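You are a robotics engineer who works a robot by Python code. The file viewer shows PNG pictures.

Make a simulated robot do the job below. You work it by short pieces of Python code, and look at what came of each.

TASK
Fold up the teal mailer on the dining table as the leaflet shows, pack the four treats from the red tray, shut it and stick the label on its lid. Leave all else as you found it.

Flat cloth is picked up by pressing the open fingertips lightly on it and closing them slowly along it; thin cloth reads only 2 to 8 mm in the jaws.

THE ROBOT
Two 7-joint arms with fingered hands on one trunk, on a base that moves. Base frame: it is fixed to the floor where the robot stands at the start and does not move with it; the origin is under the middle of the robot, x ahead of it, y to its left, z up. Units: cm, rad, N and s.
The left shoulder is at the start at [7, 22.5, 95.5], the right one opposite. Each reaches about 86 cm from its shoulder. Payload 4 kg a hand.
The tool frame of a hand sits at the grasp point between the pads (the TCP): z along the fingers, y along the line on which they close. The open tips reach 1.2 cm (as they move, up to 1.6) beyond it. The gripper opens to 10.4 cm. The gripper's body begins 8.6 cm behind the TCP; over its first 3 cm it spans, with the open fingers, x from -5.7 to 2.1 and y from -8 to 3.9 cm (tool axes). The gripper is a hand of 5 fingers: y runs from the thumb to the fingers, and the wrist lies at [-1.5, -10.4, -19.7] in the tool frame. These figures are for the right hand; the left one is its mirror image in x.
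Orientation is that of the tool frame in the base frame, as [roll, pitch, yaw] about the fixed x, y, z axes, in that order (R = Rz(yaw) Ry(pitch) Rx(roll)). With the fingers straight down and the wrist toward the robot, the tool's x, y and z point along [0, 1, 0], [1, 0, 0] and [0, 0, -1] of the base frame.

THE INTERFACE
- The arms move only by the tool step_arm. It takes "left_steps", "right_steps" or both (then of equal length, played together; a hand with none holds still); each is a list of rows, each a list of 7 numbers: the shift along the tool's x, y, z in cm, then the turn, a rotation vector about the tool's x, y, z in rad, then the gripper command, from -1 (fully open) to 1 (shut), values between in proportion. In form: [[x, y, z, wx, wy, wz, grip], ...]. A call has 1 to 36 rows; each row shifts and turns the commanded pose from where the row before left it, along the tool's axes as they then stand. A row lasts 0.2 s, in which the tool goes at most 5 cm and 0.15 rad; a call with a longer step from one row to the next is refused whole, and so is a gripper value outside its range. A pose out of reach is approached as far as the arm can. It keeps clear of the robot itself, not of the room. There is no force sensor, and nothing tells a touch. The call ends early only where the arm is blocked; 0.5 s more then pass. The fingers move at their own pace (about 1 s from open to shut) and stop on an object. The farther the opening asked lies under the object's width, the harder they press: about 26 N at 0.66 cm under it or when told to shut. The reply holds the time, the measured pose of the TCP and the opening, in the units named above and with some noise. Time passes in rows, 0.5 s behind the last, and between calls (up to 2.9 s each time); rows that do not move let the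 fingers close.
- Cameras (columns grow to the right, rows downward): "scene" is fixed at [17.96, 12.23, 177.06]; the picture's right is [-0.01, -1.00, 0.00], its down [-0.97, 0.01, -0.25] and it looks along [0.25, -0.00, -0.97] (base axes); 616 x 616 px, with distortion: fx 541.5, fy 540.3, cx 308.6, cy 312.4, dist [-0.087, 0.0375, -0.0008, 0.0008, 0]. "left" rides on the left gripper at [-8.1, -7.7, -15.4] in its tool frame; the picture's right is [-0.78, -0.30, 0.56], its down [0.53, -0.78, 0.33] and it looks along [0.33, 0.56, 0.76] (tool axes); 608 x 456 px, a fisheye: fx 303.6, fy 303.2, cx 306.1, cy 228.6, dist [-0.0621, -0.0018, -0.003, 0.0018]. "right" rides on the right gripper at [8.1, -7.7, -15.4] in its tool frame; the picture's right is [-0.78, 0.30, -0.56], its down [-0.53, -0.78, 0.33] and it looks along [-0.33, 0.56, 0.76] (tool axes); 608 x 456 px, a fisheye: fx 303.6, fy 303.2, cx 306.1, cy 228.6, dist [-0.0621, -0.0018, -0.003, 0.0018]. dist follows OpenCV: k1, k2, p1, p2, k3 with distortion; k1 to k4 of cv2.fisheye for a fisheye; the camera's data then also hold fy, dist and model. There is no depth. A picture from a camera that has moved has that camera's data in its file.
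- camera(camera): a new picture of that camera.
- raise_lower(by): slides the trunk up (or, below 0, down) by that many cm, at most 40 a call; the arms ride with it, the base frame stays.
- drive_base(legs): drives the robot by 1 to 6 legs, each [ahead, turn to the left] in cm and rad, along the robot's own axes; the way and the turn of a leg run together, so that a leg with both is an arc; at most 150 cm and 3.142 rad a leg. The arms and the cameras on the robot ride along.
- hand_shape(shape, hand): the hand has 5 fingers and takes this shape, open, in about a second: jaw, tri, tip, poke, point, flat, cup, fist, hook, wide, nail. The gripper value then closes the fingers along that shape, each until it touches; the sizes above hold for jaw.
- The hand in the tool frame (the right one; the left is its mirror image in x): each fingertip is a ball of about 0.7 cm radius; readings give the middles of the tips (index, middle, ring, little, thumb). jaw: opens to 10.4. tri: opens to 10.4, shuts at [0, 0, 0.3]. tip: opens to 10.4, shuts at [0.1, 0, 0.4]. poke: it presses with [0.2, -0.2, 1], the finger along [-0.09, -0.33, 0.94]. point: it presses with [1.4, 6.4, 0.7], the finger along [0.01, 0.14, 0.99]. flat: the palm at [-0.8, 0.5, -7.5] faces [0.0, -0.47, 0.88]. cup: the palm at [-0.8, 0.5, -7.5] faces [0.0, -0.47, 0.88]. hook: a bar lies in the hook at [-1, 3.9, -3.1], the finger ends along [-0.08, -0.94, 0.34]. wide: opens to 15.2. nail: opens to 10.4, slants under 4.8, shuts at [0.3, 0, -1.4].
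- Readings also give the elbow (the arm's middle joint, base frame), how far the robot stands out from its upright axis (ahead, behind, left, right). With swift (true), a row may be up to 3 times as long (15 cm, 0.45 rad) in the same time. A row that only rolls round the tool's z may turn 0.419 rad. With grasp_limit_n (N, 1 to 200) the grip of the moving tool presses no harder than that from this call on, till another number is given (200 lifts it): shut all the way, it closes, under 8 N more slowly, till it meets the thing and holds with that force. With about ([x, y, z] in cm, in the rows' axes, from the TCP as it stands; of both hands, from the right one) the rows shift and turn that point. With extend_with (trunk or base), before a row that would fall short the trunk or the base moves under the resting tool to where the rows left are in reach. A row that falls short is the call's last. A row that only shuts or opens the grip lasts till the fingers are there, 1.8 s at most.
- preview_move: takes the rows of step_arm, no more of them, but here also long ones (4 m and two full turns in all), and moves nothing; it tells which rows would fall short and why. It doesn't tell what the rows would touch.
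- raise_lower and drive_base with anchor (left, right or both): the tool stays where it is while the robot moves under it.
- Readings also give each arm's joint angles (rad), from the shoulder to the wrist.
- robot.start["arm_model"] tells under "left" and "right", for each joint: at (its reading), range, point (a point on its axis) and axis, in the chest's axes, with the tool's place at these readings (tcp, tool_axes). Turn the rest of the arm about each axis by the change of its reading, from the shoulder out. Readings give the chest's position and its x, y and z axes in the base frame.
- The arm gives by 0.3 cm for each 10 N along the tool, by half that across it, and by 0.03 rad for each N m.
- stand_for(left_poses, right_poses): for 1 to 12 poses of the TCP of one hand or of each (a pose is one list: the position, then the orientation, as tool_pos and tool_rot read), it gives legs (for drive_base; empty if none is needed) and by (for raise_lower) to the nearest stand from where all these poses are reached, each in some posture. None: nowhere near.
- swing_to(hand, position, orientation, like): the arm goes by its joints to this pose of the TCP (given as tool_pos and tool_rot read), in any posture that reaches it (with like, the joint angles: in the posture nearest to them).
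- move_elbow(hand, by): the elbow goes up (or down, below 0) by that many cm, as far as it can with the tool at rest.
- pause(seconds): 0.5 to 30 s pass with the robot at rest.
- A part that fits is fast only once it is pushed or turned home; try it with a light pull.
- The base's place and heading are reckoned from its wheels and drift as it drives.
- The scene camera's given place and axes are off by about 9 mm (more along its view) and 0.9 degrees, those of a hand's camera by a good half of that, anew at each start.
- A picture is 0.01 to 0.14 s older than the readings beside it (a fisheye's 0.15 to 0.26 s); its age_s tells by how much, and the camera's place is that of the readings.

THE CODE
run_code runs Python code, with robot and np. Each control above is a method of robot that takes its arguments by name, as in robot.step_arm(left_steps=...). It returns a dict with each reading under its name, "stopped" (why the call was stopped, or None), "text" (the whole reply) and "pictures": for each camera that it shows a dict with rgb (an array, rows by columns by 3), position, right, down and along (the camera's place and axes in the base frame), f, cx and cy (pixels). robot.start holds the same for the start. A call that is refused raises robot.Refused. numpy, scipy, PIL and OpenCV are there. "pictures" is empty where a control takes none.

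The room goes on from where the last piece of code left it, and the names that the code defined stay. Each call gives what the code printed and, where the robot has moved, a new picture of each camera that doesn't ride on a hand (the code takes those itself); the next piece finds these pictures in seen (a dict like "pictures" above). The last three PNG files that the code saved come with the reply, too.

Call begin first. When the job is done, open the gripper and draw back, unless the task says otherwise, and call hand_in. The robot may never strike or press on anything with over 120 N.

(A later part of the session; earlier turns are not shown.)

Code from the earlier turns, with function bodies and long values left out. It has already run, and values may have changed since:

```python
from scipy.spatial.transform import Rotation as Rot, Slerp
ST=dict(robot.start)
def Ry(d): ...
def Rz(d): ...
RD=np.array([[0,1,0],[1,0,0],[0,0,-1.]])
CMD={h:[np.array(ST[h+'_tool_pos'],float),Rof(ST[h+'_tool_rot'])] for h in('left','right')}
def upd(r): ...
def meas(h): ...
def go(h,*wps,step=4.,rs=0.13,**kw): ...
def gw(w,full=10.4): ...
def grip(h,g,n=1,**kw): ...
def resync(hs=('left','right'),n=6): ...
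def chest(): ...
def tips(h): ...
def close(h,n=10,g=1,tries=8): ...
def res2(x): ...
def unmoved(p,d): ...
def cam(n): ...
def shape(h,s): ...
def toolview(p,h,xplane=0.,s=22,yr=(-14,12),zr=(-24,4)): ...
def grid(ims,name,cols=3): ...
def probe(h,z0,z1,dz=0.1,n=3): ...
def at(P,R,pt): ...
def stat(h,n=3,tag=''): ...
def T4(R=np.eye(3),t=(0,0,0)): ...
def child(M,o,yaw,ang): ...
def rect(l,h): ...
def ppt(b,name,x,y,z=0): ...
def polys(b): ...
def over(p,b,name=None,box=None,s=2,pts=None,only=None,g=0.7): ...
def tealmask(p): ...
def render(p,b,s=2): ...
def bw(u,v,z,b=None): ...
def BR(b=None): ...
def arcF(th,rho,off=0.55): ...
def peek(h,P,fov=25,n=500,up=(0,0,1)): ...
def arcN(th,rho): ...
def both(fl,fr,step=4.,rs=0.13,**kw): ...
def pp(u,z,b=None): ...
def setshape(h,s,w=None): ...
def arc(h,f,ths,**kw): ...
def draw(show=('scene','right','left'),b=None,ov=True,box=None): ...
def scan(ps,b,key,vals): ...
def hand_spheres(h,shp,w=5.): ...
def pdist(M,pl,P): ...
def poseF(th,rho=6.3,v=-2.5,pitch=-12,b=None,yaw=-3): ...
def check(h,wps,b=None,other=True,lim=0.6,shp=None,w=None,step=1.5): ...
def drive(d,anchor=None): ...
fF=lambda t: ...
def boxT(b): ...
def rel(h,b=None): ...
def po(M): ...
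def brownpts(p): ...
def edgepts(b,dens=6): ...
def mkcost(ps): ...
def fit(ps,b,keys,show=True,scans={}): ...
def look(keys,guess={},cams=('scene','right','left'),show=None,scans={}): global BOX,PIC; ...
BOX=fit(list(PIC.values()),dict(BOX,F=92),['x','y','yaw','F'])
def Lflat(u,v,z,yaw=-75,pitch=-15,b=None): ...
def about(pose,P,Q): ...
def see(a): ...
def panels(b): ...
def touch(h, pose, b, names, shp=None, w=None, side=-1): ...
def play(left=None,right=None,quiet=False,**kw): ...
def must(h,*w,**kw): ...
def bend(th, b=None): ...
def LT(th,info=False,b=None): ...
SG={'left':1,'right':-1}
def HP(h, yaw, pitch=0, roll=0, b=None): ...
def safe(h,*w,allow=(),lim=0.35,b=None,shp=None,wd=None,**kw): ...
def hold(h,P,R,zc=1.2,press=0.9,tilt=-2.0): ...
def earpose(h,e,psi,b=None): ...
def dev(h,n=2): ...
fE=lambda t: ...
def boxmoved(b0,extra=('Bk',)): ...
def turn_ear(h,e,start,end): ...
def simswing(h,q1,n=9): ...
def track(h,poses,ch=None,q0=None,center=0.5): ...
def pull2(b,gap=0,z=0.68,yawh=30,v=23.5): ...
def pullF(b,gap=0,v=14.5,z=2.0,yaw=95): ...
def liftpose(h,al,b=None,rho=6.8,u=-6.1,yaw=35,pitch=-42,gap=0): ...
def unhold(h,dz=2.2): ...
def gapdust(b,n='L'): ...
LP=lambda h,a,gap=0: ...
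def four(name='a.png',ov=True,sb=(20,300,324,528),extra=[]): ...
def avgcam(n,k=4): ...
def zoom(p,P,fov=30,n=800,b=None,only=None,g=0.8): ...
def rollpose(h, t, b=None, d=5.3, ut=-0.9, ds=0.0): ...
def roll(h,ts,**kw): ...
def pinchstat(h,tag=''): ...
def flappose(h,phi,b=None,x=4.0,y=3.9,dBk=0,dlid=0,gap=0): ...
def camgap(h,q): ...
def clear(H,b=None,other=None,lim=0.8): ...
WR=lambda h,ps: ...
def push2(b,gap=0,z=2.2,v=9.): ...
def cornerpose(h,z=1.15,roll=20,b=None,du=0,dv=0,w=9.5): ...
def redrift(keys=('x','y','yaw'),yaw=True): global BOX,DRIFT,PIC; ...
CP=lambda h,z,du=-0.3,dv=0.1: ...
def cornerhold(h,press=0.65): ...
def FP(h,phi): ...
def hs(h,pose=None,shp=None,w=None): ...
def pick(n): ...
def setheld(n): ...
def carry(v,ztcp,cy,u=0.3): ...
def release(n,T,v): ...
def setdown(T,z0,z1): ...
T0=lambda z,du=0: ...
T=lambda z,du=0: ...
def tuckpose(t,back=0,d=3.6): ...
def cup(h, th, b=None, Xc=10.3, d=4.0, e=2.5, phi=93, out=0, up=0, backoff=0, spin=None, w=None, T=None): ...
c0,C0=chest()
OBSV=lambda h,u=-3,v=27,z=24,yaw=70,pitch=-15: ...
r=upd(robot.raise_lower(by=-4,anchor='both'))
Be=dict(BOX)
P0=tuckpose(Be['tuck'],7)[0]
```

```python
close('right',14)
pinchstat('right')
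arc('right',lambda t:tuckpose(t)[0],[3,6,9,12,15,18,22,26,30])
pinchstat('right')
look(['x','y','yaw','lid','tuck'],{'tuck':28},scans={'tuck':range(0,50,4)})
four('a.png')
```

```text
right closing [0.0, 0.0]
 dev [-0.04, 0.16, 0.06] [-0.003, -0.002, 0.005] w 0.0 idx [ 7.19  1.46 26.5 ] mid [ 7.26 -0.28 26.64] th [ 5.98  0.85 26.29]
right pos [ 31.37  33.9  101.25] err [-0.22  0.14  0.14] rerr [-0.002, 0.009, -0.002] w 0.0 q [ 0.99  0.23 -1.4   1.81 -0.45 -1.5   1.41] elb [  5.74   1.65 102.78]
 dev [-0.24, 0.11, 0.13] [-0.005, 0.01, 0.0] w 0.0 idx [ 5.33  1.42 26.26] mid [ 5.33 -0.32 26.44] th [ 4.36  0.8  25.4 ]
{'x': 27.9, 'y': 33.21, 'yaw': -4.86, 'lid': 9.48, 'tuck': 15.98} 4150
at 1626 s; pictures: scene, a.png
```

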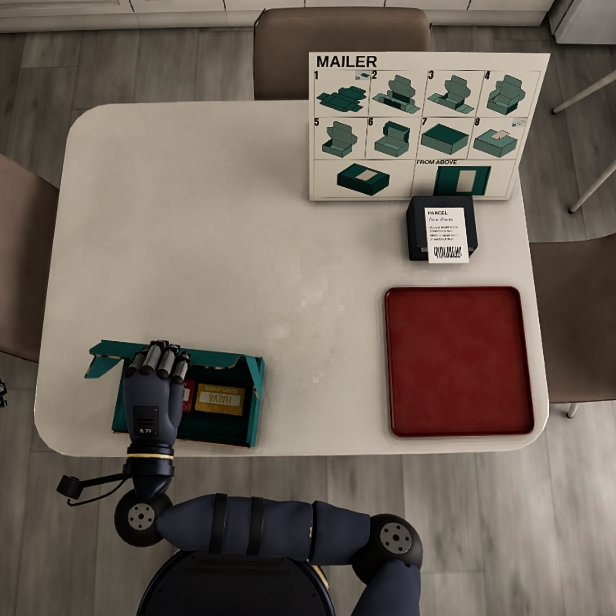

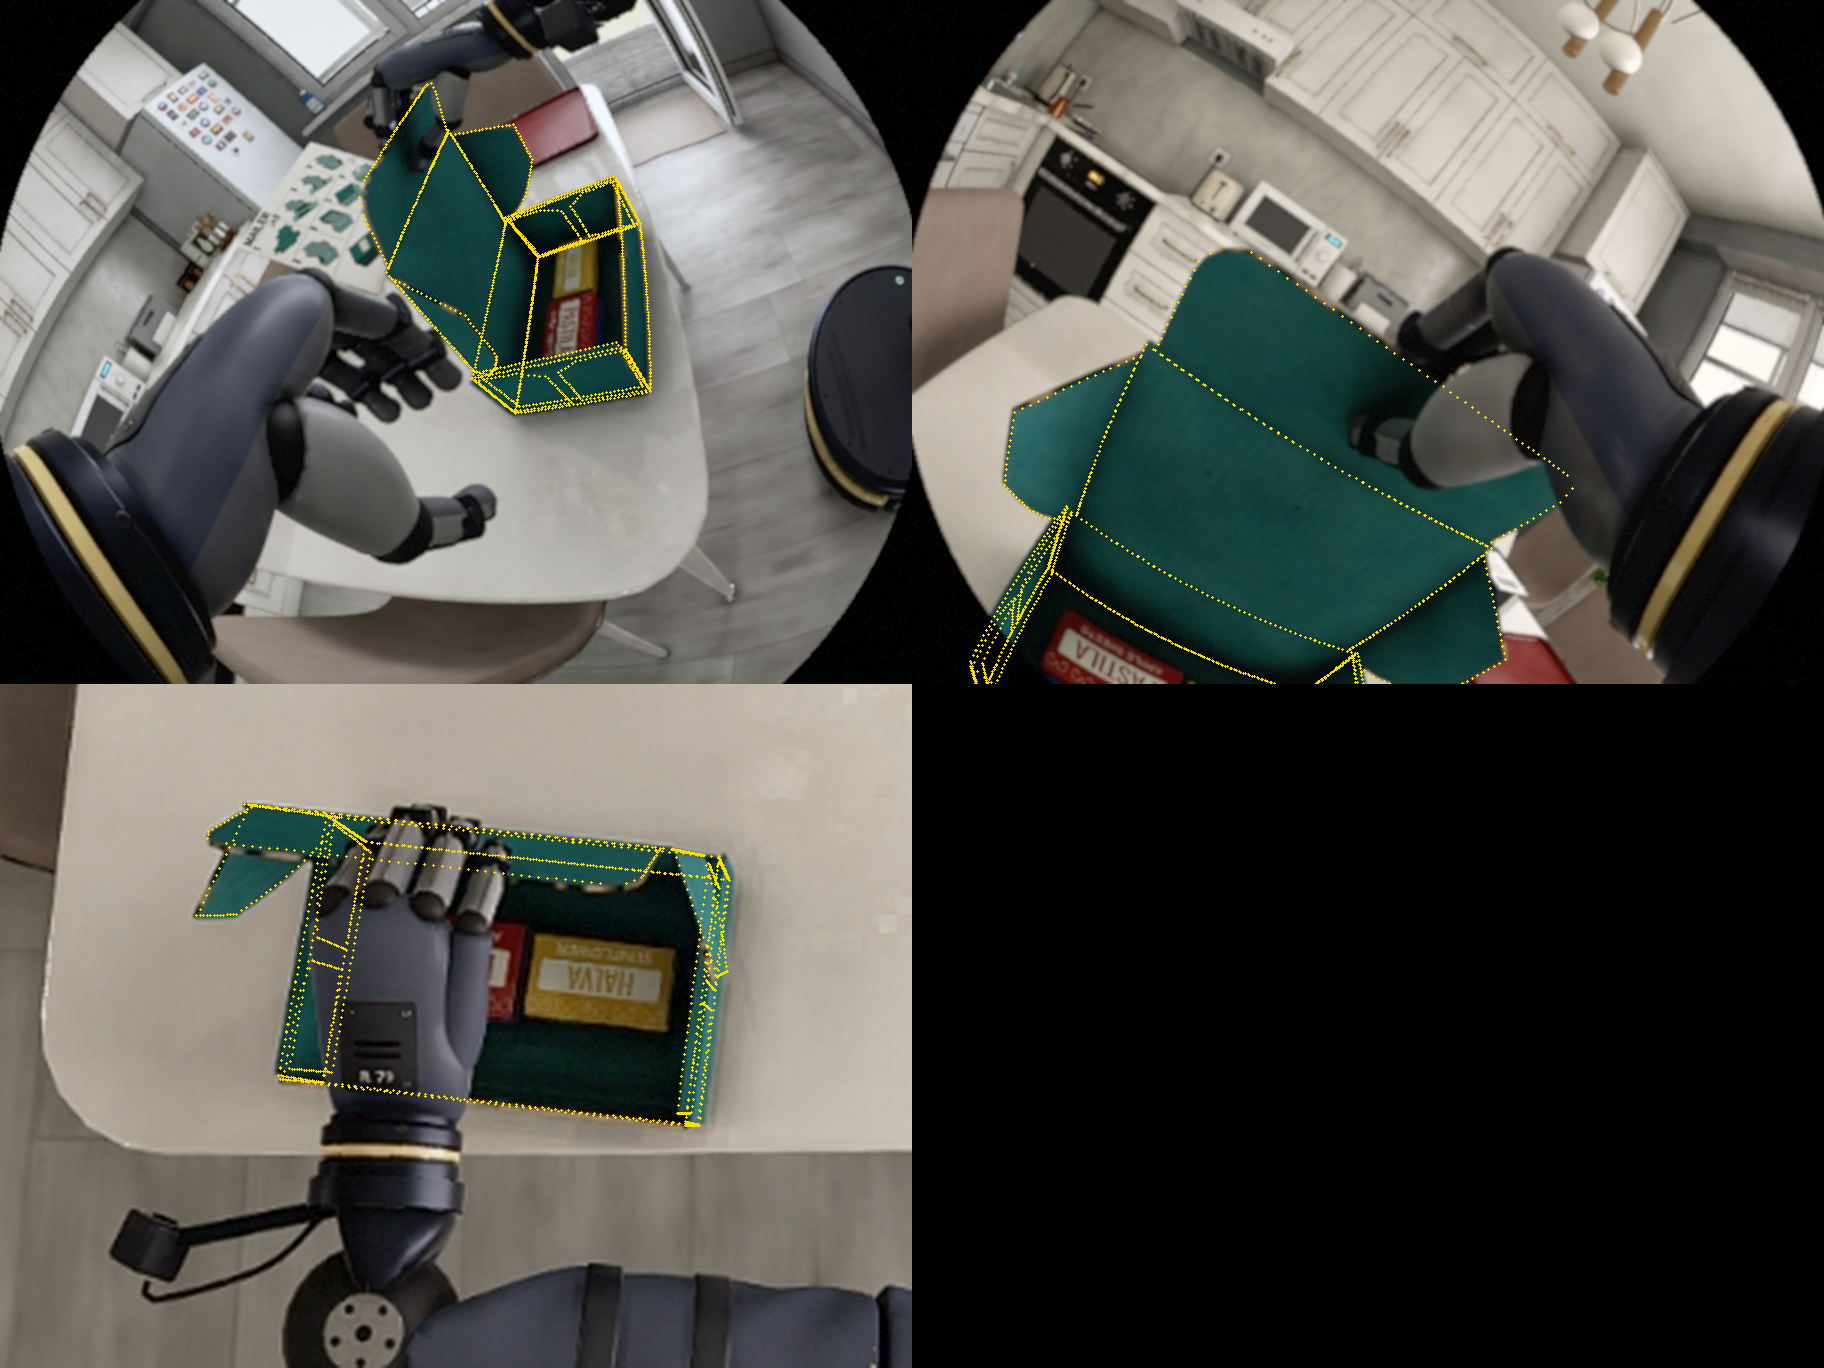

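```python
Be=dict(BOX)
p,R=CMD['right']; Pm=p+R@[0,0,0.33]; M=panels(Be)['tuck'][0]; q0=M[:3,:3].T@(Pm-M[:3,3]); print('pinch in tuck frame',q0)
pitch0=-(Be['lid']*0+2.48-5*(30-25)/75+30+np.interp(30,[0,20,60,100],[12,20,6,-12])); print(pitch0)
def tp2(t,back=0):
    lid=np.interp(t,[Be['tuck'],30,45,100],[Be['lid'],4,0,-4]); b=dict(Be,tuck=t,lid=lid)
    pit=np.interp(t,[Be['tuck'],45,60,80,100],[pitch0,-54,-63,-74,-84]); dy=np.interp(t,[Be['tuck'],45],[0.75-Be['yaw'],1.5])
    R=Rz(dy)@HP('right',0,pit,0,b); P=ppt(b,'tuck',q0[0],q0[1],np.interp(t,[Be['tuck'],45],[q0[2],0]))
    return (at(P,R,[0,0,0.33+back]),R),b
print(np.round(tp2(Be['tuck'])[0][0]-p,2),np.round(Rot.from_matrix(tp2(Be['tuck'])[0][1]@R.T).as_rotvec(),3))
for t in (20,30,45,60,80,100): print(t,np.round(tp2(t)[0][0],2))
grip('right',1,n=2,grasp_limit_n=22,quiet=True)
arc('right',lambda t:tp2(t)[0],[20,24,28,32,36,40,45,50])
pinchstat('right')
look(['x','y','yaw','lid','tuck'],{'tuck':45,'lid':2},scans={'tuck':range(10,60,4)})
four('a.png')
```

```text
pinch in tuck frame [ 3.51  0.89 -0.17]
-48.64666666666667
[-0.  0.  0.] [ 0. -0. -0.]
20 [ 31.83  33.75 101.09]
30 [ 32.45  33.7  100.98]
45 [ 32.89  33.67 100.53]
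60 [32.62 33.69 99.81]
80 [32.56 33.7  98.69]
100 [32.85 33.67 97.48]
right pos [ 32.45  33.73 100.71] err [-0.33  0.05  0.41] rerr [-0.001, 0.0, 0.001] w 0.0 q [ 0.96  0.19 -1.45  1.7  -0.66 -1.51  1.51] elb [  5.06   2.63 101.97]
 dev [-0.31, 0.04, 0.41] [-0.002, 0.0, -0.0] w 0.0 idx [ 5.14  1.62 25.86] mid [ 5.18 -0.19 25.89] th [ 4.38  0.93 24.86]
{'x': 29.03, 'y': 33.38, 'yaw': -7.64, 'lid': 7.07, 'tuck': 32.88} 4056
at 1630 s; pictures: scene, a.png
```

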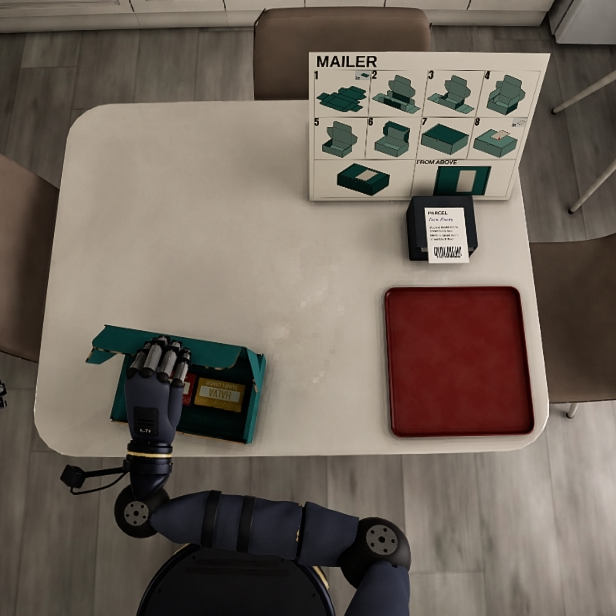

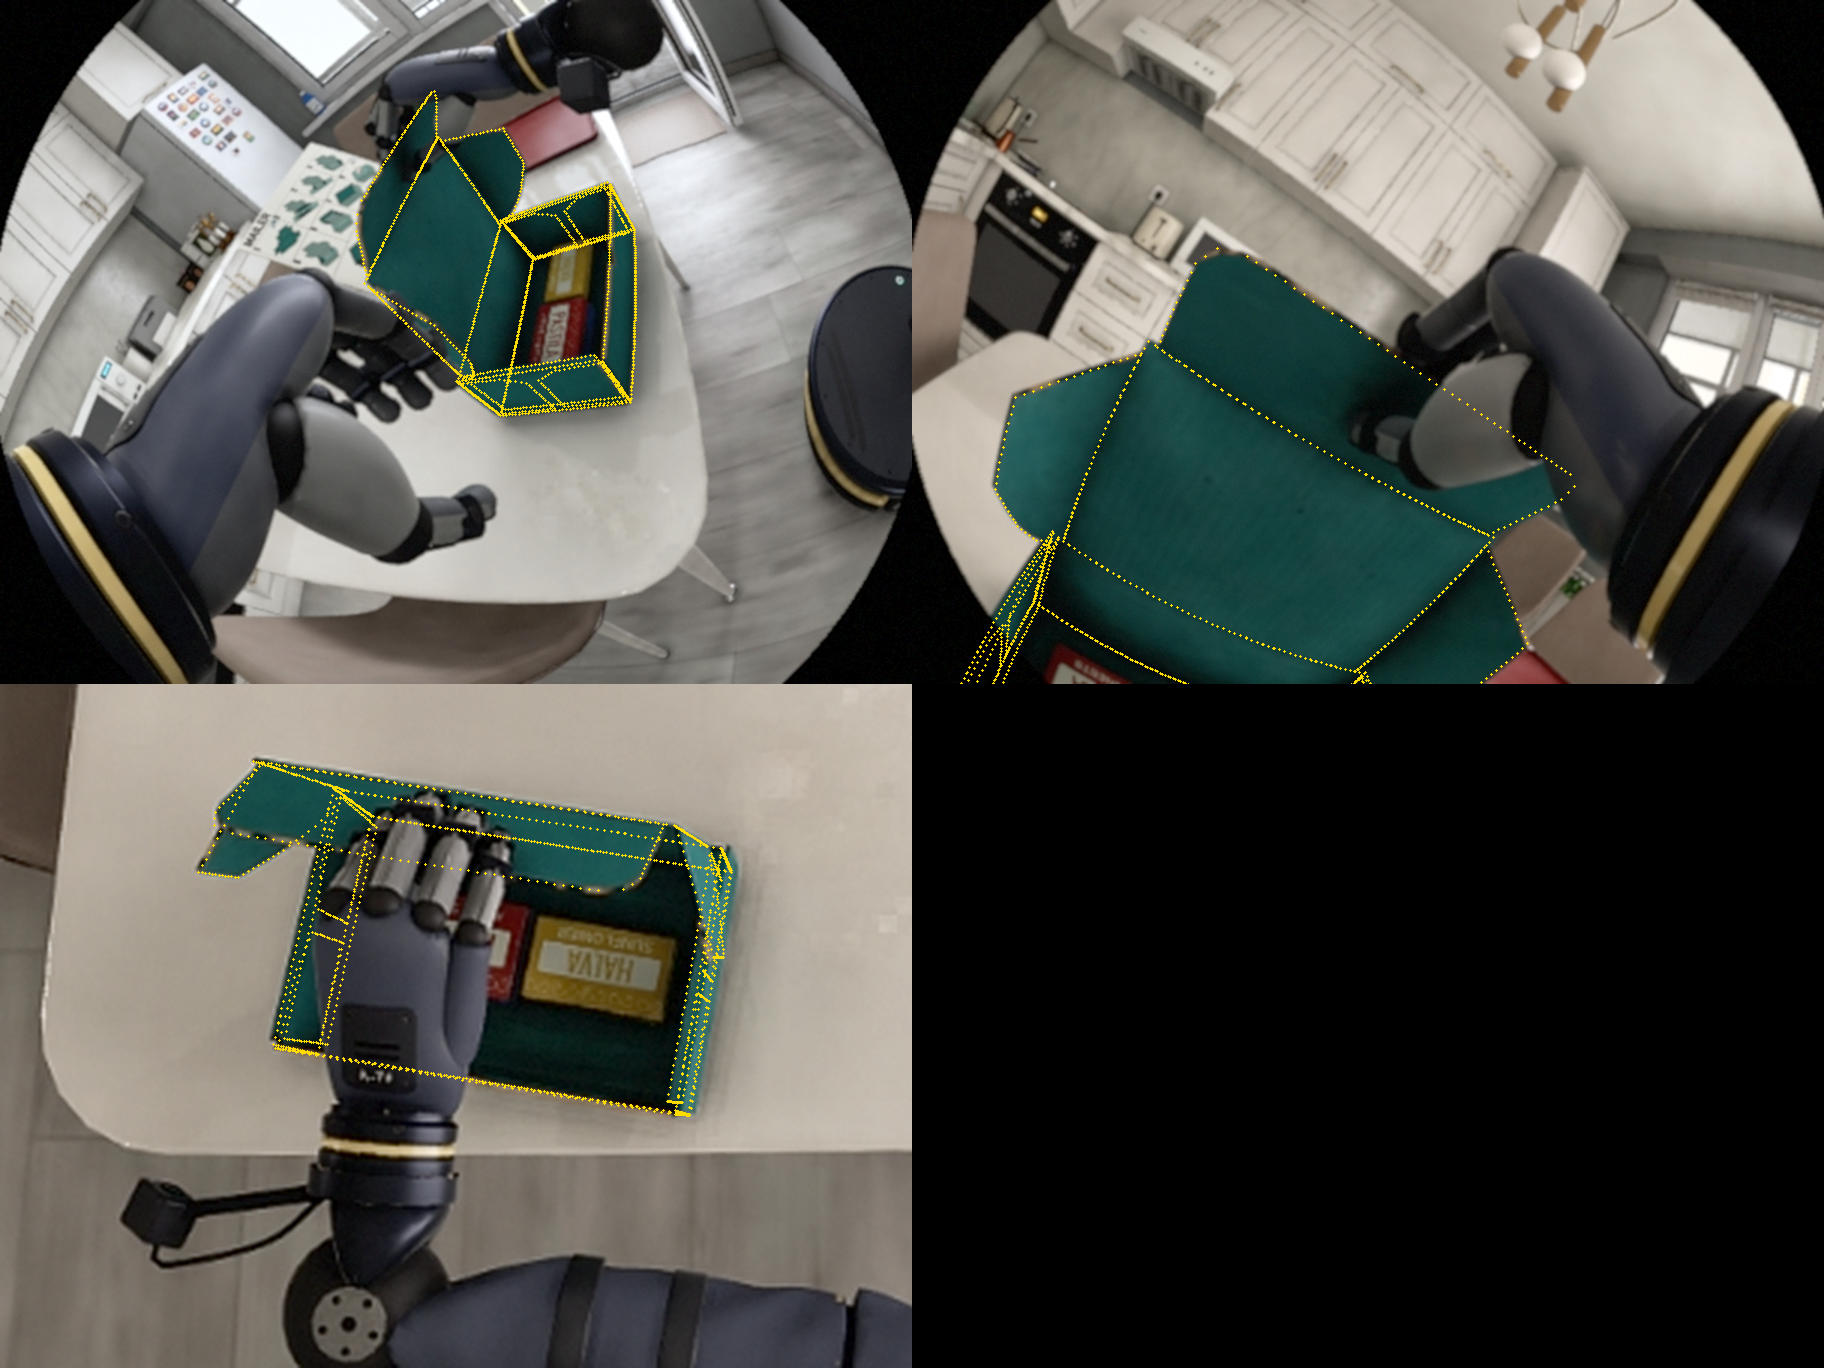

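```python
def backpose(h,v=3,z=3.0,gap=0,yaw=90,pitch=-35,roll=0,b=None,shp='jaw',w=4.3):
    b=b or BOX; s=SG[h]; R=BR(b)@Ry(roll)@Rz(-s*yaw)@Ry(pitch)@RD
    tp={'jaw':[-s*0.6,w/2+0.72,0.4],'point':[-s*1.4,6.3,0.03]}[shp]
    ps,who=touch(h,(at(bw(8.5,s*v,z,b),R,tp),R),b,['Bk'],shp,w)
    return (ps[0]+BR(b)@[gap,0,0],R),who
bb=dict(BOX,lid=-3,tuck=60)
for shp in ('jaw','point'):
  for yaw,pitch,roll in ((90,-30,0),(100,-30,0),(100,-30,15),(95,-25,25),(105,-35,10),(80,-30,25)):
    ps,who=backpose('left',yaw=yaw,pitch=pitch,roll=roll,shp=shp)
    r=track('left',[ps,ps])[-1]
    print(shp,yaw,pitch,roll,who,np.round(WR('left',ps)),round(r[1],2),round(r[2],2),np.round(r[3]),clear(hs('left',ps,shp,4.3),bb,hs('right'),0.5))
```

```text
jaw 90 -30 0 ('Bk', np.str_('thumb'), [6.5, 12.1]) [43. 56. 89.] 9.76 0.4 [  5.  57. 103.] {'Bk:index': 0.2, 'Bk:thumb': -0.0, 'eBL:thumb': -0.0, 'lid:index': 0.0, 'lid:palm': -0.3, 'dL:palm': -0.2, 'sL:thumb': -0.0, 'pL:thumb': 0.4, 'table:thumb': -0.5}
jaw 100 -30 0 ('Bk', np.str_('index'), [4.8, 3.3]) [46. 55. 89.] 12.06 0.07 [  8.  53. 107.] {'Bk:index': 0.0, 'lid:index': 0.1, 'lid:palm': 0.0, 'table:thumb': -0.5}
jaw 100 -30 15 ('Bk', np.str_('index'), [2.9, 3.0]) [49. 55. 87.] 15.17 0.05 [  8.  53. 107.] {'Bk:index': 0.0, 'table:thumb': -0.7}
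jaw 95 -25 25 ('Bk', np.str_('thumb'), [0.3, 8.2]) [49. 54. 88.] 15.16 0.05 [  8.  53. 108.] {'base:thumb': 0.1, 'Bk:index': 0.1, 'Bk:thumb': -0.0, 'table:thumb': -0.2}
jaw 105 -35 10 ('Bk', np.str_('index'), [2.9, 3.0]) [50. 55. 85.] 16.83 0.03 [  8.  53. 107.] {'Bk:index': 0.0, 'table:thumb': -1.1}
jaw 80 -30 25 ('Bk', np.str_('thumb'), [0.5, 8.0]) [45. 56. 89.] 11.13 0.08 [  8.  53. 106.] {'base:thumb': 0.1, 'Bk:thumb': 0.0, 'table:thumb': -0.1}
point 90 -30 0 ('Bk', np.str_('thumb'), [3.7, 7.1]) [44. 59. 87.] 11.11 0.06 [  7.  54. 106.] {'Bk:index': 0.4, 'Bk:thumb': -0.0, 'eBL:thumb': 0.4, 'sL:thumb': 0.4}
point 100 -30 0 ('Bk', np.str_('index'), [2.9, 3.0]) [48. 58. 87.] 14.42 0.04 [  8.  54. 107.] {'Bk:index': 0.0, 'Bk:thumb': 0.3}
point 100 -30 15 ('Bk', np.str_('index'), [2.9, 3.0]) [50. 57. 85.] 17.53 0.02 [  8.  54. 107.] {'Bk:index': 0.0, 'Bk:thumb': 0.4}
point 95 -25 25 ('Bk', np.str_('thumb'), [2.6, 8.8]) [50. 57. 86.] 16.93 0.02 [  8.  54. 108.] {'Bk:index': 0.0, 'Bk:thumb': -0.0}
point 105 -35 10 ('Bk', np.str_('index'), [2.9, 3.0]) [51. 57. 83.] 19.6 0.01 [  8.  54. 107.] {'Bk:index': 0.0}
point 80 -30 25 ('Bk', np.str_('thumb'), [2.8, 8.6]) [45. 59. 87.] 11.86 0.05 [  8.  54. 106.] {'Bk:thumb': 0.0, 'eBL:thumb': 0.1, 'sL:thumb': 0.1}
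at 1630 s; pictures: none, as the robot has not moved
```

```python
def wallpose(h,u=-5.6,z=6.3,pitch=-8,roll=-8,up=0,b=None):
    b=b or BOX; s=SG[h]; R=BR(b)@Ry(roll)@Rz(-s*90)@Ry(pitch)@RD
    return (at(bw(u,s*11.55,z,b),R,[0,0,0.33+up]),R)
Be=dict(BOX)
p,R=meas('right'); Pm=p+R@[0,0,0.33]; M=panels(Be)['tuck'][0]; q1=M[:3,:3].T@(Pm-M[:3,3]); print('pinch in tuck frame',q1)
def tp3(t,back=0,lid=None):
    lid=np.interp(t,[Be['tuck'],60,100],[Be['lid'],4,2]) if lid is None else lid; b=dict(Be,tuck=t,lid=lid)
    pit=np.interp(t,[Be['tuck'],50,60,80,100],[-57,-62,-67,-78,-88]); dy=np.interp(t,[Be['tuck'],55],[4.3,2.5])
    R=Rz(dy)@HP('right',0,pit,0,b); P=ppt(b,'tuck',q1[0],q1[1],0)
    return (at(P,R,[0,0,0.33+back]),R),b
for pitch,roll in ((-8,-8),(-15,-5),(-20,0),(-15,0)):
    ps=wallpose('left',pitch=pitch,roll=roll); r=track('left',[wallpose('left',pitch=pitch,roll=roll,up=6),ps])[-1]
    print(pitch,roll,np.round(WR('left',ps)),round(r[1],2),round(r[2],2),np.round(r[3]),clear(hs('left',ps,'jaw',4.3),BOX,hs('right'),0.5))
    for t in (60,80,100): print('    ',t,{k:v for k,v in clear(hs('left',ps,'jaw',1.0),tp3(t)[1],hs('right',tp3(t)[0]),0.5).items() if 'HAND' in k or k[0]=='d'})
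print(np.round(tp3(Be['tuck'])[0][0]-p,2),np.round(Rot.from_matrix(tp3(Be['tuck'])[0][1]@R.T).as_rotvec(),3))
```

```text
pinch in tuck frame [ 3.56  0.81 -0.1 ]
-8 -8 [ 26.  59. 100.] 0.0 0.77 [ -3.  71. 102.] {}
     60 {}
     80 {}
     100 {}
-15 -5 [27. 61. 98.] 0.0 0.67 [ -3.  69. 100.] {}
     60 {}
     80 {}
     100 {}
-20 0 [29. 62. 97.] 0.0 0.57 [ -2.  68. 100.] {}
     60 {}
     80 {}
     100 {}
-15 0 [29. 60. 98.] 0.0 0.62 [ -1.  69. 101.] {}
     60 {}
     80 {}
     100 {}
[-0.07  0.01 -0.06] [ 0. -0.  0.]
at 1630 s; pictures: none, as the robot has not moved
```

```python
W=lambda up:wallpose('left',u=-5.8,pitch=-12,roll=-6,up=up)
safe('left',W(9),quiet=True); safe('left',W(3),W(0),step=1.5,lim=0.3)
look(['x','y','yaw','lid','tuck'])
four('a.png')
print((tips('left')-bw(0,0,0))@BR())
```

```text
left pos [24.74 45.63 81.76] err [-0.05 -0.04  0.09] rerr [0.0, 0.002, 0.001] w 4.35 q [ 0.75  0.65 -0.85  1.29  1.78 -1.26 -1.5 ] elb [ -2.61  70.98 101.79]
{'x': 29.26, 'y': 33.25, 'yaw': -8.24, 'lid': 7.36, 'tuck': 35.37} 4321
[[-6.84  8.75  6.79]
 [-5.17  8.69  7.04]
 [-3.39  8.69  7.53]
 [-2.14  8.86  9.03]
 [-6.21 14.5   5.8 ]]
at 1634 s; pictures: scene, a.png
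```

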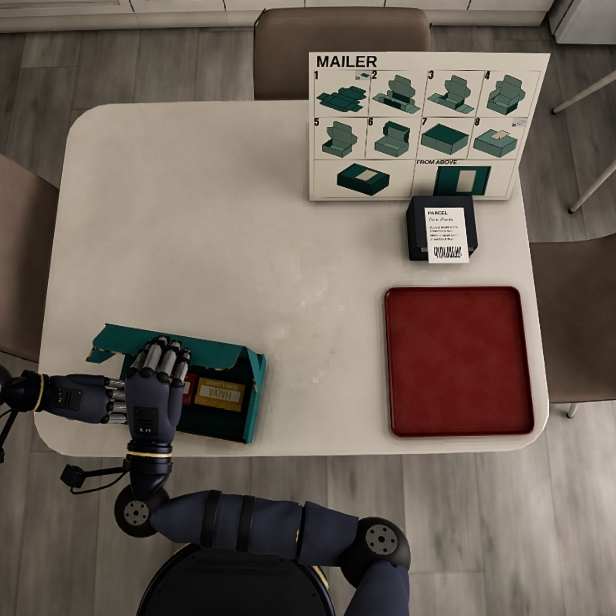

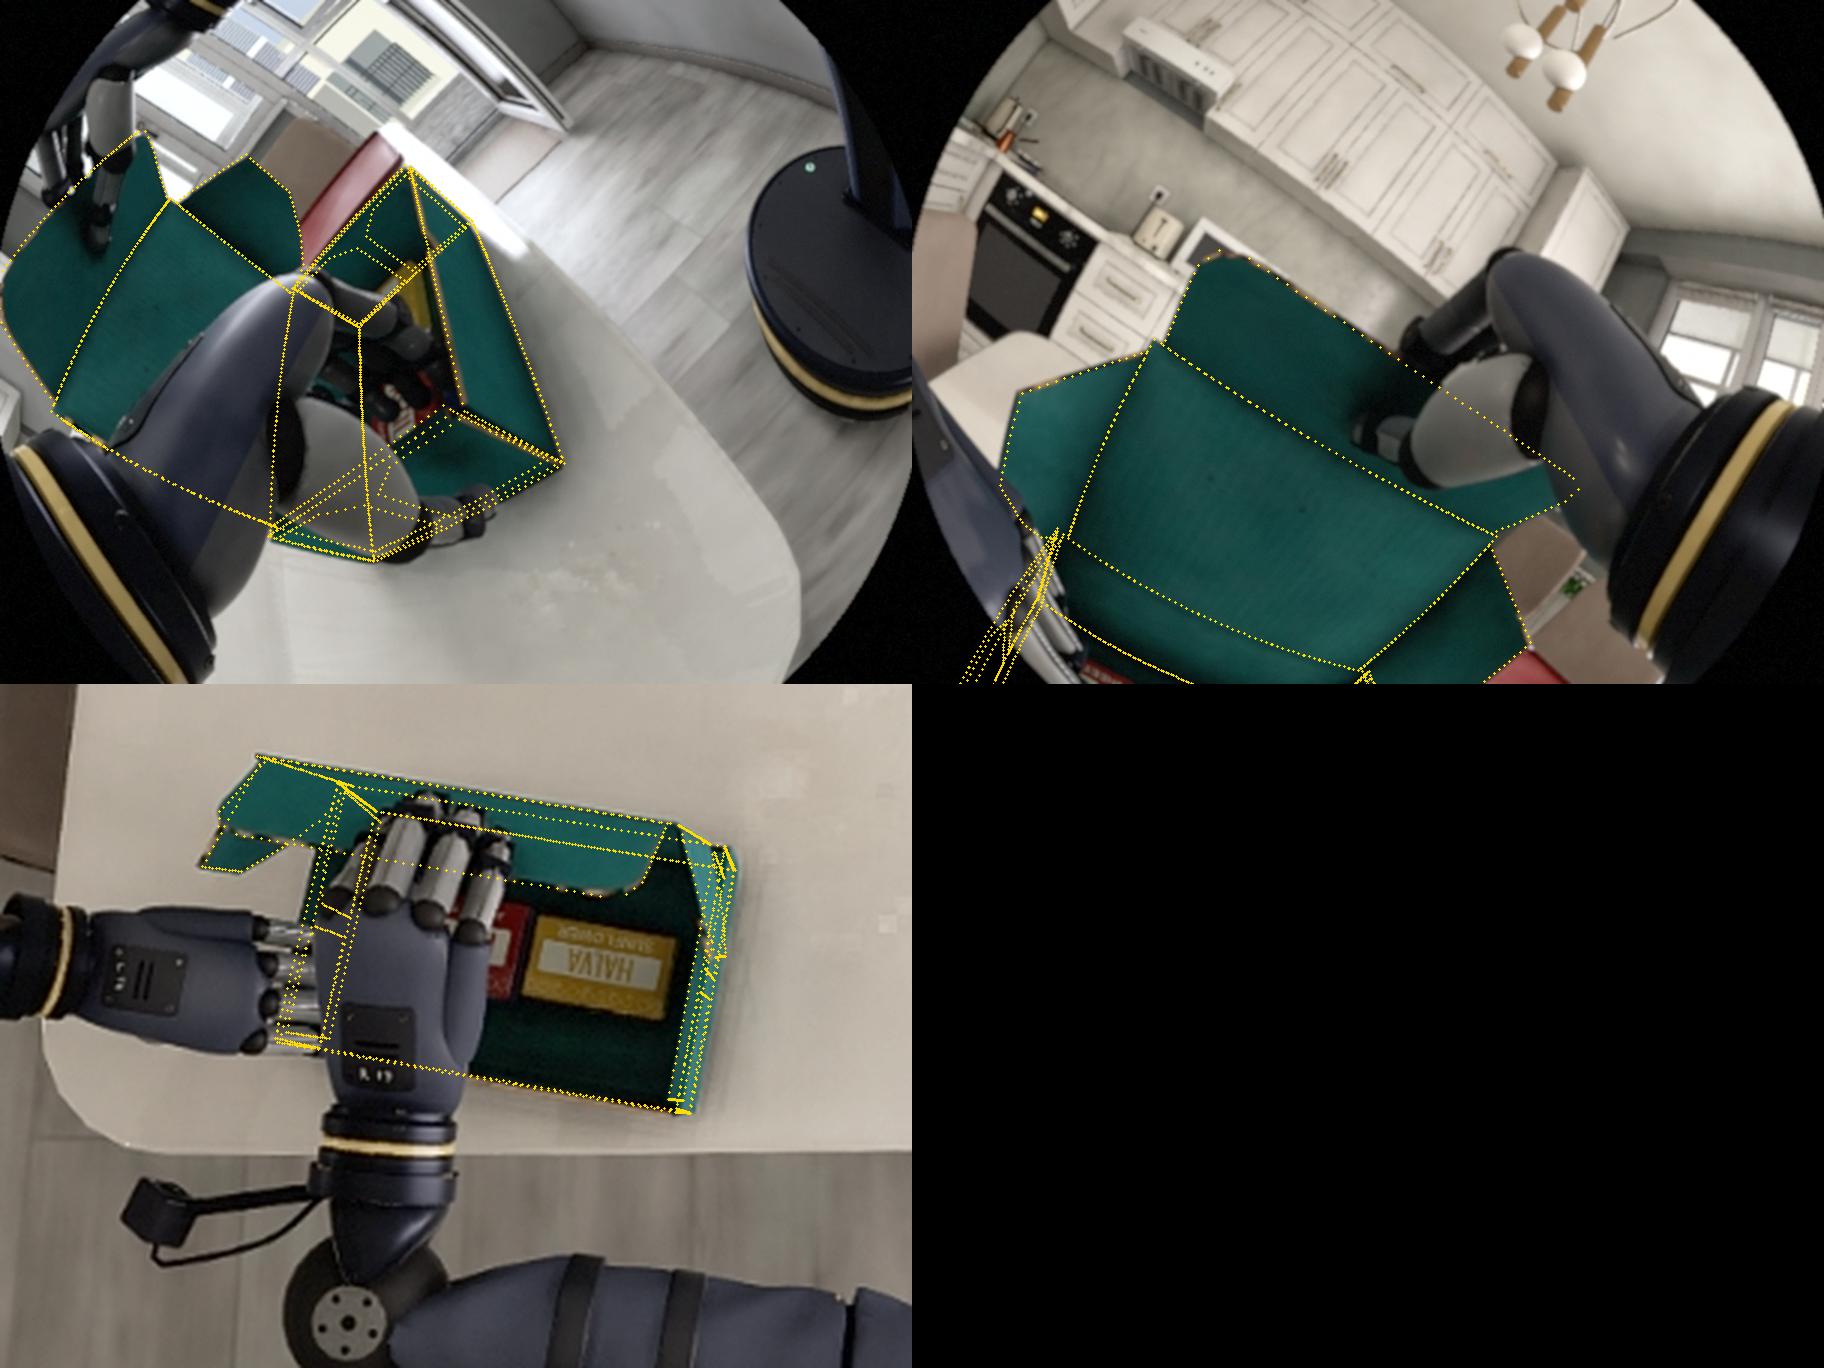

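```python
go('left',wallpose('left',u=-5.85,z=5.7,pitch=-10,roll=-5),step=0.5,quiet=True)
close('left',9); pinchstat('left')
Be=dict(BOX)
p,R=meas('right'); Pm=p+R@[0,0,0.33]; M=panels(Be)['tuck'][0]; q1=M[:3,:3].T@(Pm-M[:3,3]); print('pinch in tuck frame',q1)
arc('right',lambda t:tp3(t)[0],[44,48,52,56,60,64,68,72])
pinchstat('right'); pinchstat('left')
look(['x','y','yaw','lid','tuck'],{'tuck':68,'lid':4},scans={'tuck':range(40,84,4)})
four('a.png')
```

```text
left closing [0.34, 0.38]
 dev [-0.02, -0.15, 0.12] [0.0, -0.004, -0.002] w 0.38 idx [-6.37 10.74  5.88] mid [-4.72 10.7   5.84] th [-5.73 12.72  5.59]
pinch in tuck frame [ 3.6   0.89 -0.15]
right pos [32.21 33.83 99.24] err [-0.15  0.15  0.42] rerr [-0.001, -0.007, 0.005] w 0.0 q [ 0.92  0.14 -1.6   1.5  -1.01 -1.58  1.72] elb [  4.4    4.71 100.29]
 dev [-0.14, 0.15, 0.4] [0.0, -0.007, 0.005] w 0.0 idx [ 3.38  1.48 24.55] mid [ 3.38 -0.02 24.67] th [ 2.95  0.99 23.4 ]
 dev [-0.03, -0.15, 0.14] [0.0, -0.004, -0.002] w 0.34 idx [-6.38 10.74  5.9 ] mid [-4.73 10.7   5.86] th [-5.74 12.72  5.61]
{'x': 29.28, 'y': 33.24, 'yaw': -8.49, 'lid': 5.24, 'tuck': 64.55} 4239
at 1642 s; pictures: scene, a.png
```

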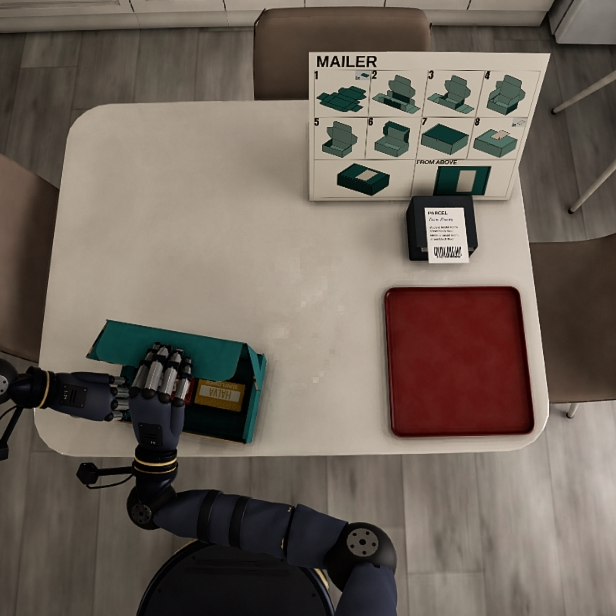

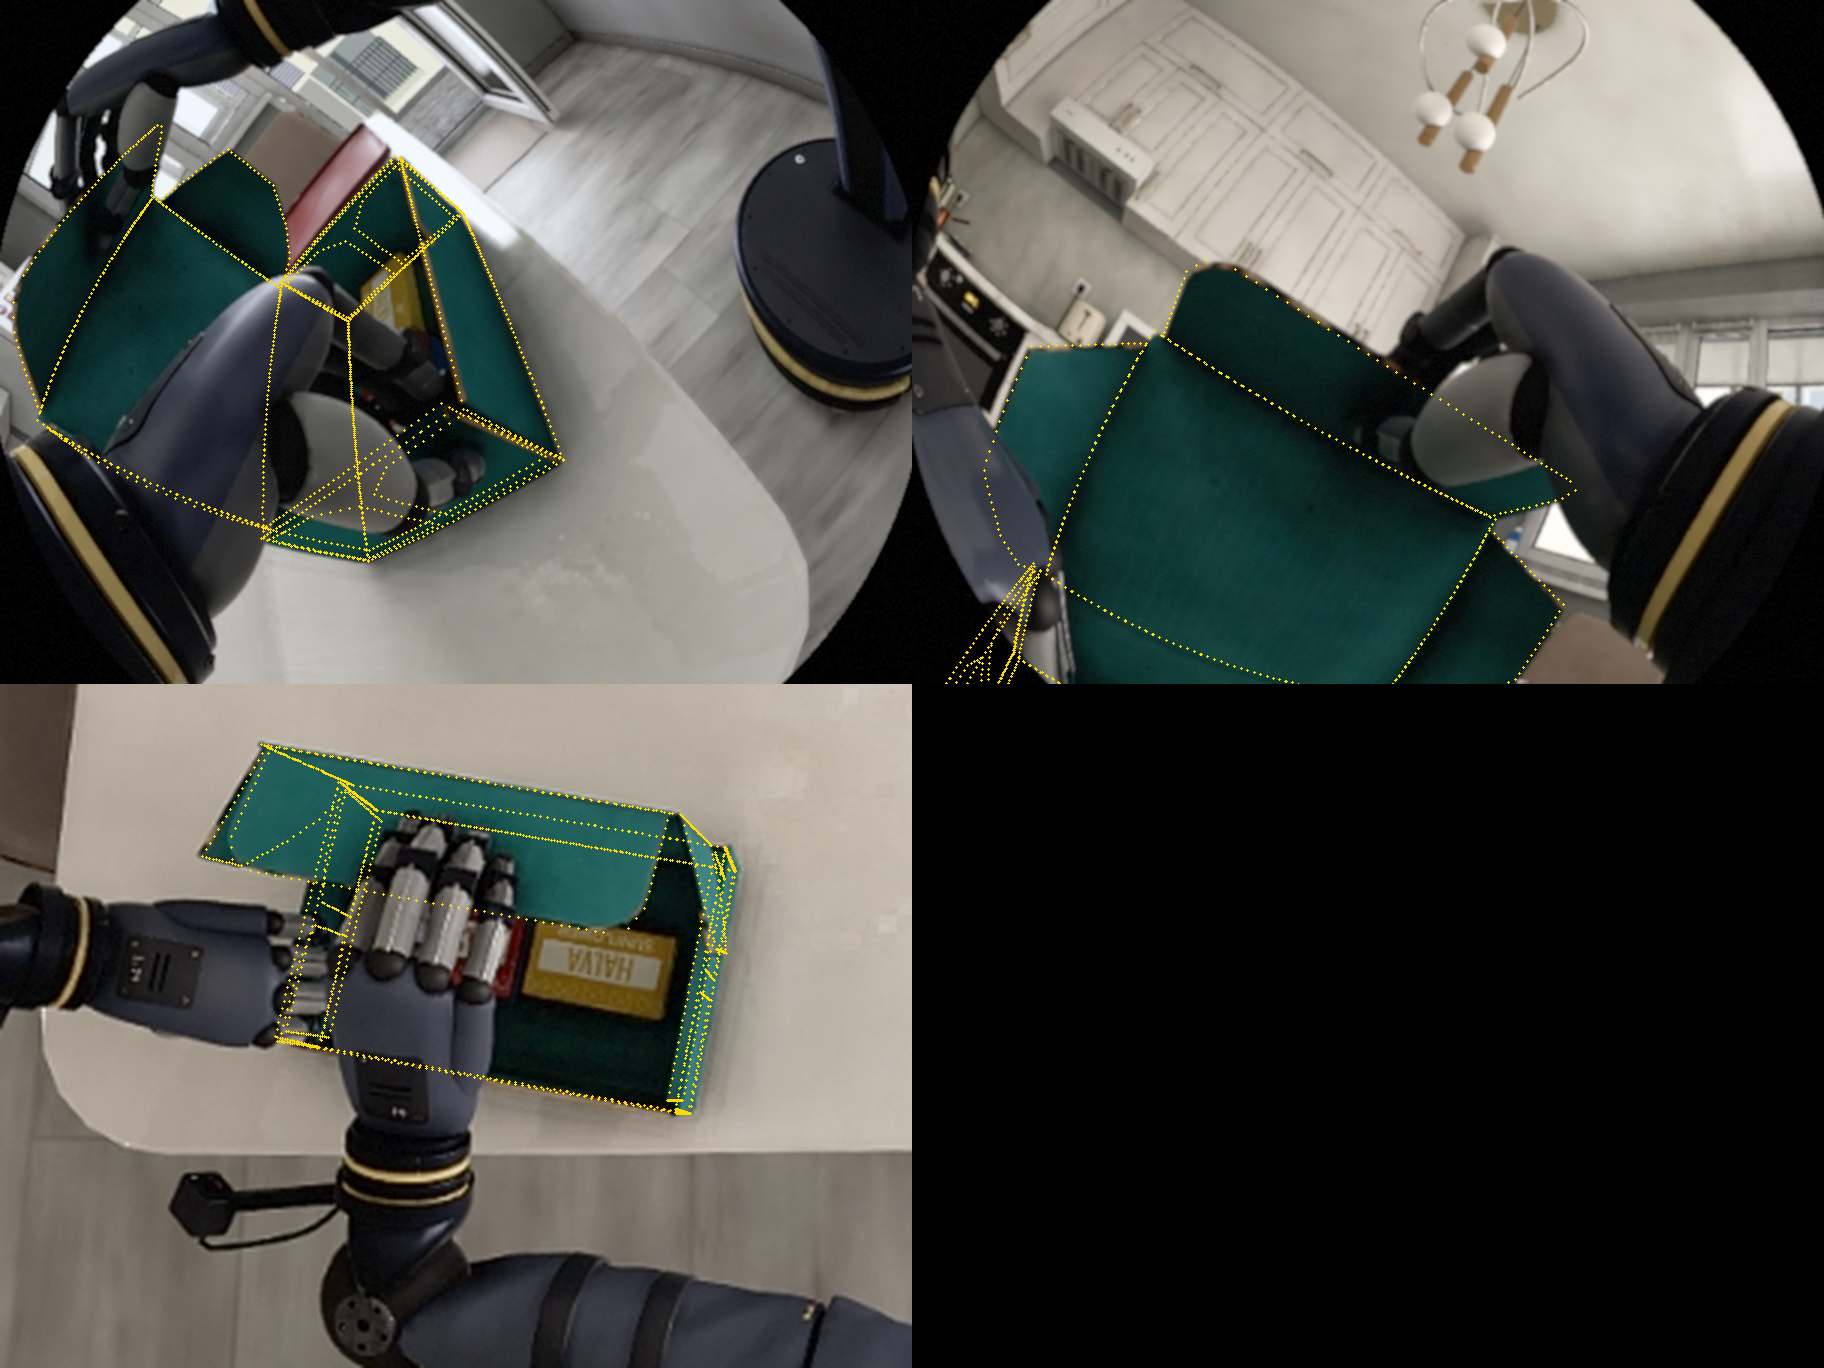

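```python
print(clear(hs('right',tp3(108)[0]),tp3(108)[1],hs('left'),0.3))
arc('right',lambda t:tp3(t)[0],[76,80,85,90,95,100,104])
pinchstat('right'); pinchstat('left')
look(['x','y','yaw','lid','tuck'],{'tuck':96,'lid':3},scans={'tuck':range(80,112,3)})
four('a.png')
```

```text
{'tuck:mid': -0.1, 'tuck:index': -0.1, 'tuck:thumb': -0.4, 'tuck:ring': -0.0}
right pos [32.59 33.66 97.44] err [-0.13  0.03  0.58] rerr [0.001, -0.009, 0.001] w 0.0 q [ 0.89  0.06 -1.7   1.21 -1.24 -1.66  1.95] elb [ 3.89  7.   99.35]
 dev [-0.13, 0.02, 0.55] [0.001, -0.008, 0.001] w 0.0 idx [ 3.55  1.43 22.75] mid [ 3.61 -0.14 22.97] th [ 3.5   0.83 21.55]
 dev [-0.04, -0.15, 0.14] [0.0, -0.004, -0.002] w 0.32 idx [-6.46 10.72  5.9 ] mid [-4.81 10.69  5.86] th [-5.83 12.7   5.61]
{'x': 29.27, 'y': 33.28, 'yaw': -8.24, 'lid': 2.76, 'tuck': 97.13} 4325
at 1646 s; pictures: scene, a.png
```

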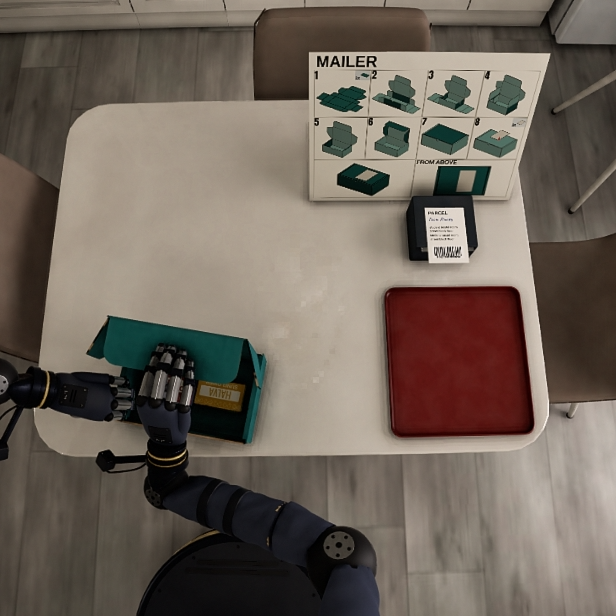

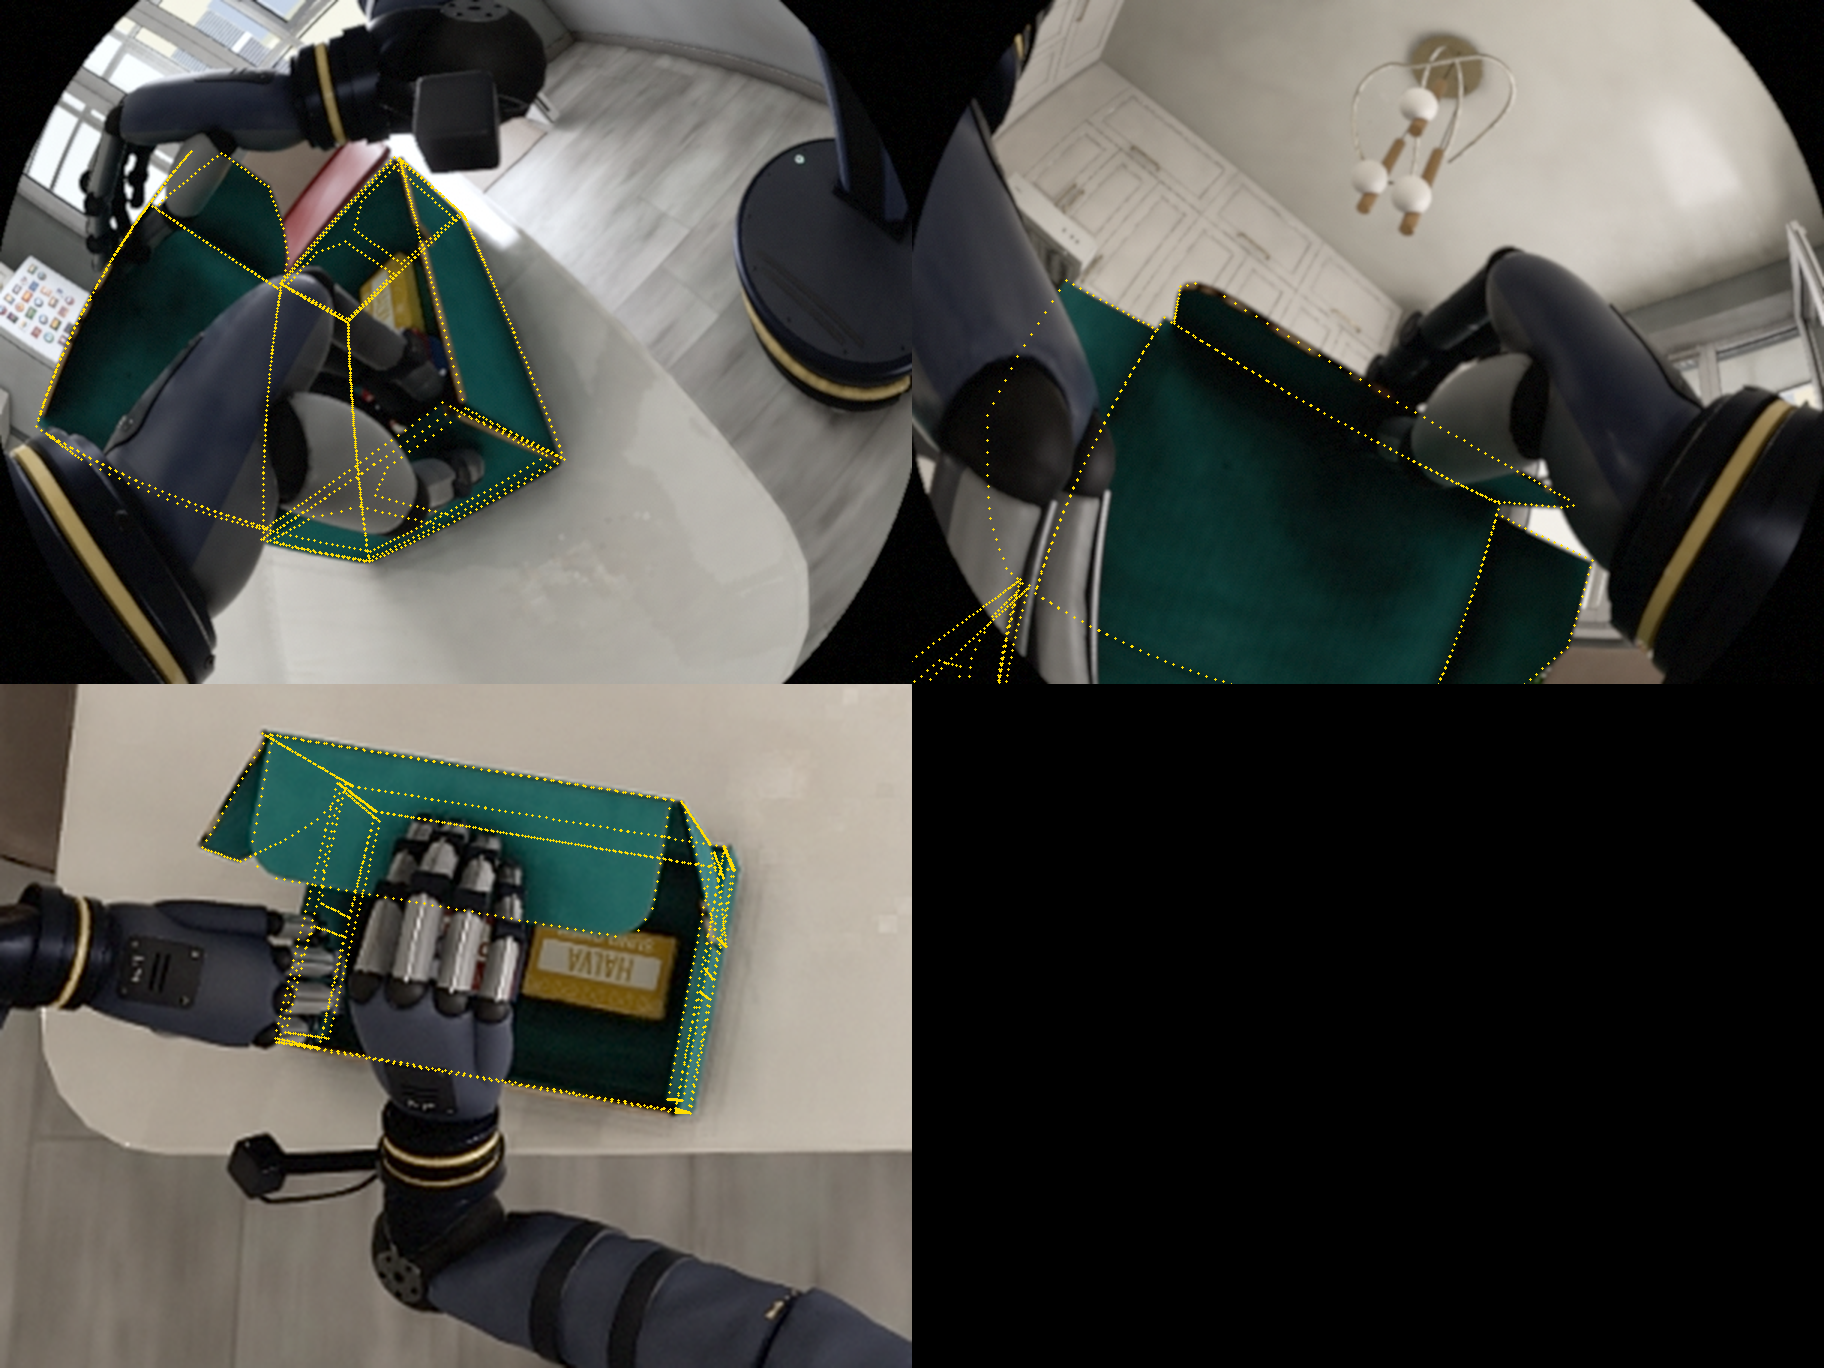

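```python
arc('right',lambda t:tp3(t)[0],[106,108],quiet=True)
look(['lid','tuck'],{'tuck':101})
arc('right',lambda t:tp3(t,lid=3)[0],[102,96,90,84,79,75],quiet=True); pinchstat('right')
grip('right',gw(4.0),n=3,grasp_limit_n=200,quiet=True)
look(['lid','tuck'],{'tuck':75},scans={'tuck':range(60,92,3)})
go('right',tp3(75,3,lid=3)[0],tp3(75,7,lid=3)[0],step=1.5)
look(['x','y','yaw','lid','tuck'])
four('a.png')
```

```text
{'lid': 2.45, 'tuck': 99.2} 4420
 dev [-0.02, 0.03, 0.17] [0.002, -0.003, 0.009] w 0.0 idx [ 3.48  1.49 24.09] mid [ 3.51 -0.07 24.2 ] th [ 3.15  0.93 22.92]
{'lid': 3.2, 'tuck': 71.28} 4447
right pos [ 25.7   34.4  100.36] err [ 0.02  0.05 -0.08] rerr [0.002, -0.002, -0.001] w 3.82 q [ 0.86  0.14 -1.64  1.69 -1.1  -1.72  1.59] elb [ 2.93  4.15 98.87]
{'x': 29.32, 'y': 33.36, 'yaw': -8.58, 'lid': 3.35, 'tuck': 68.73} 4306
at 1653 s; pictures: scene, a.png
```

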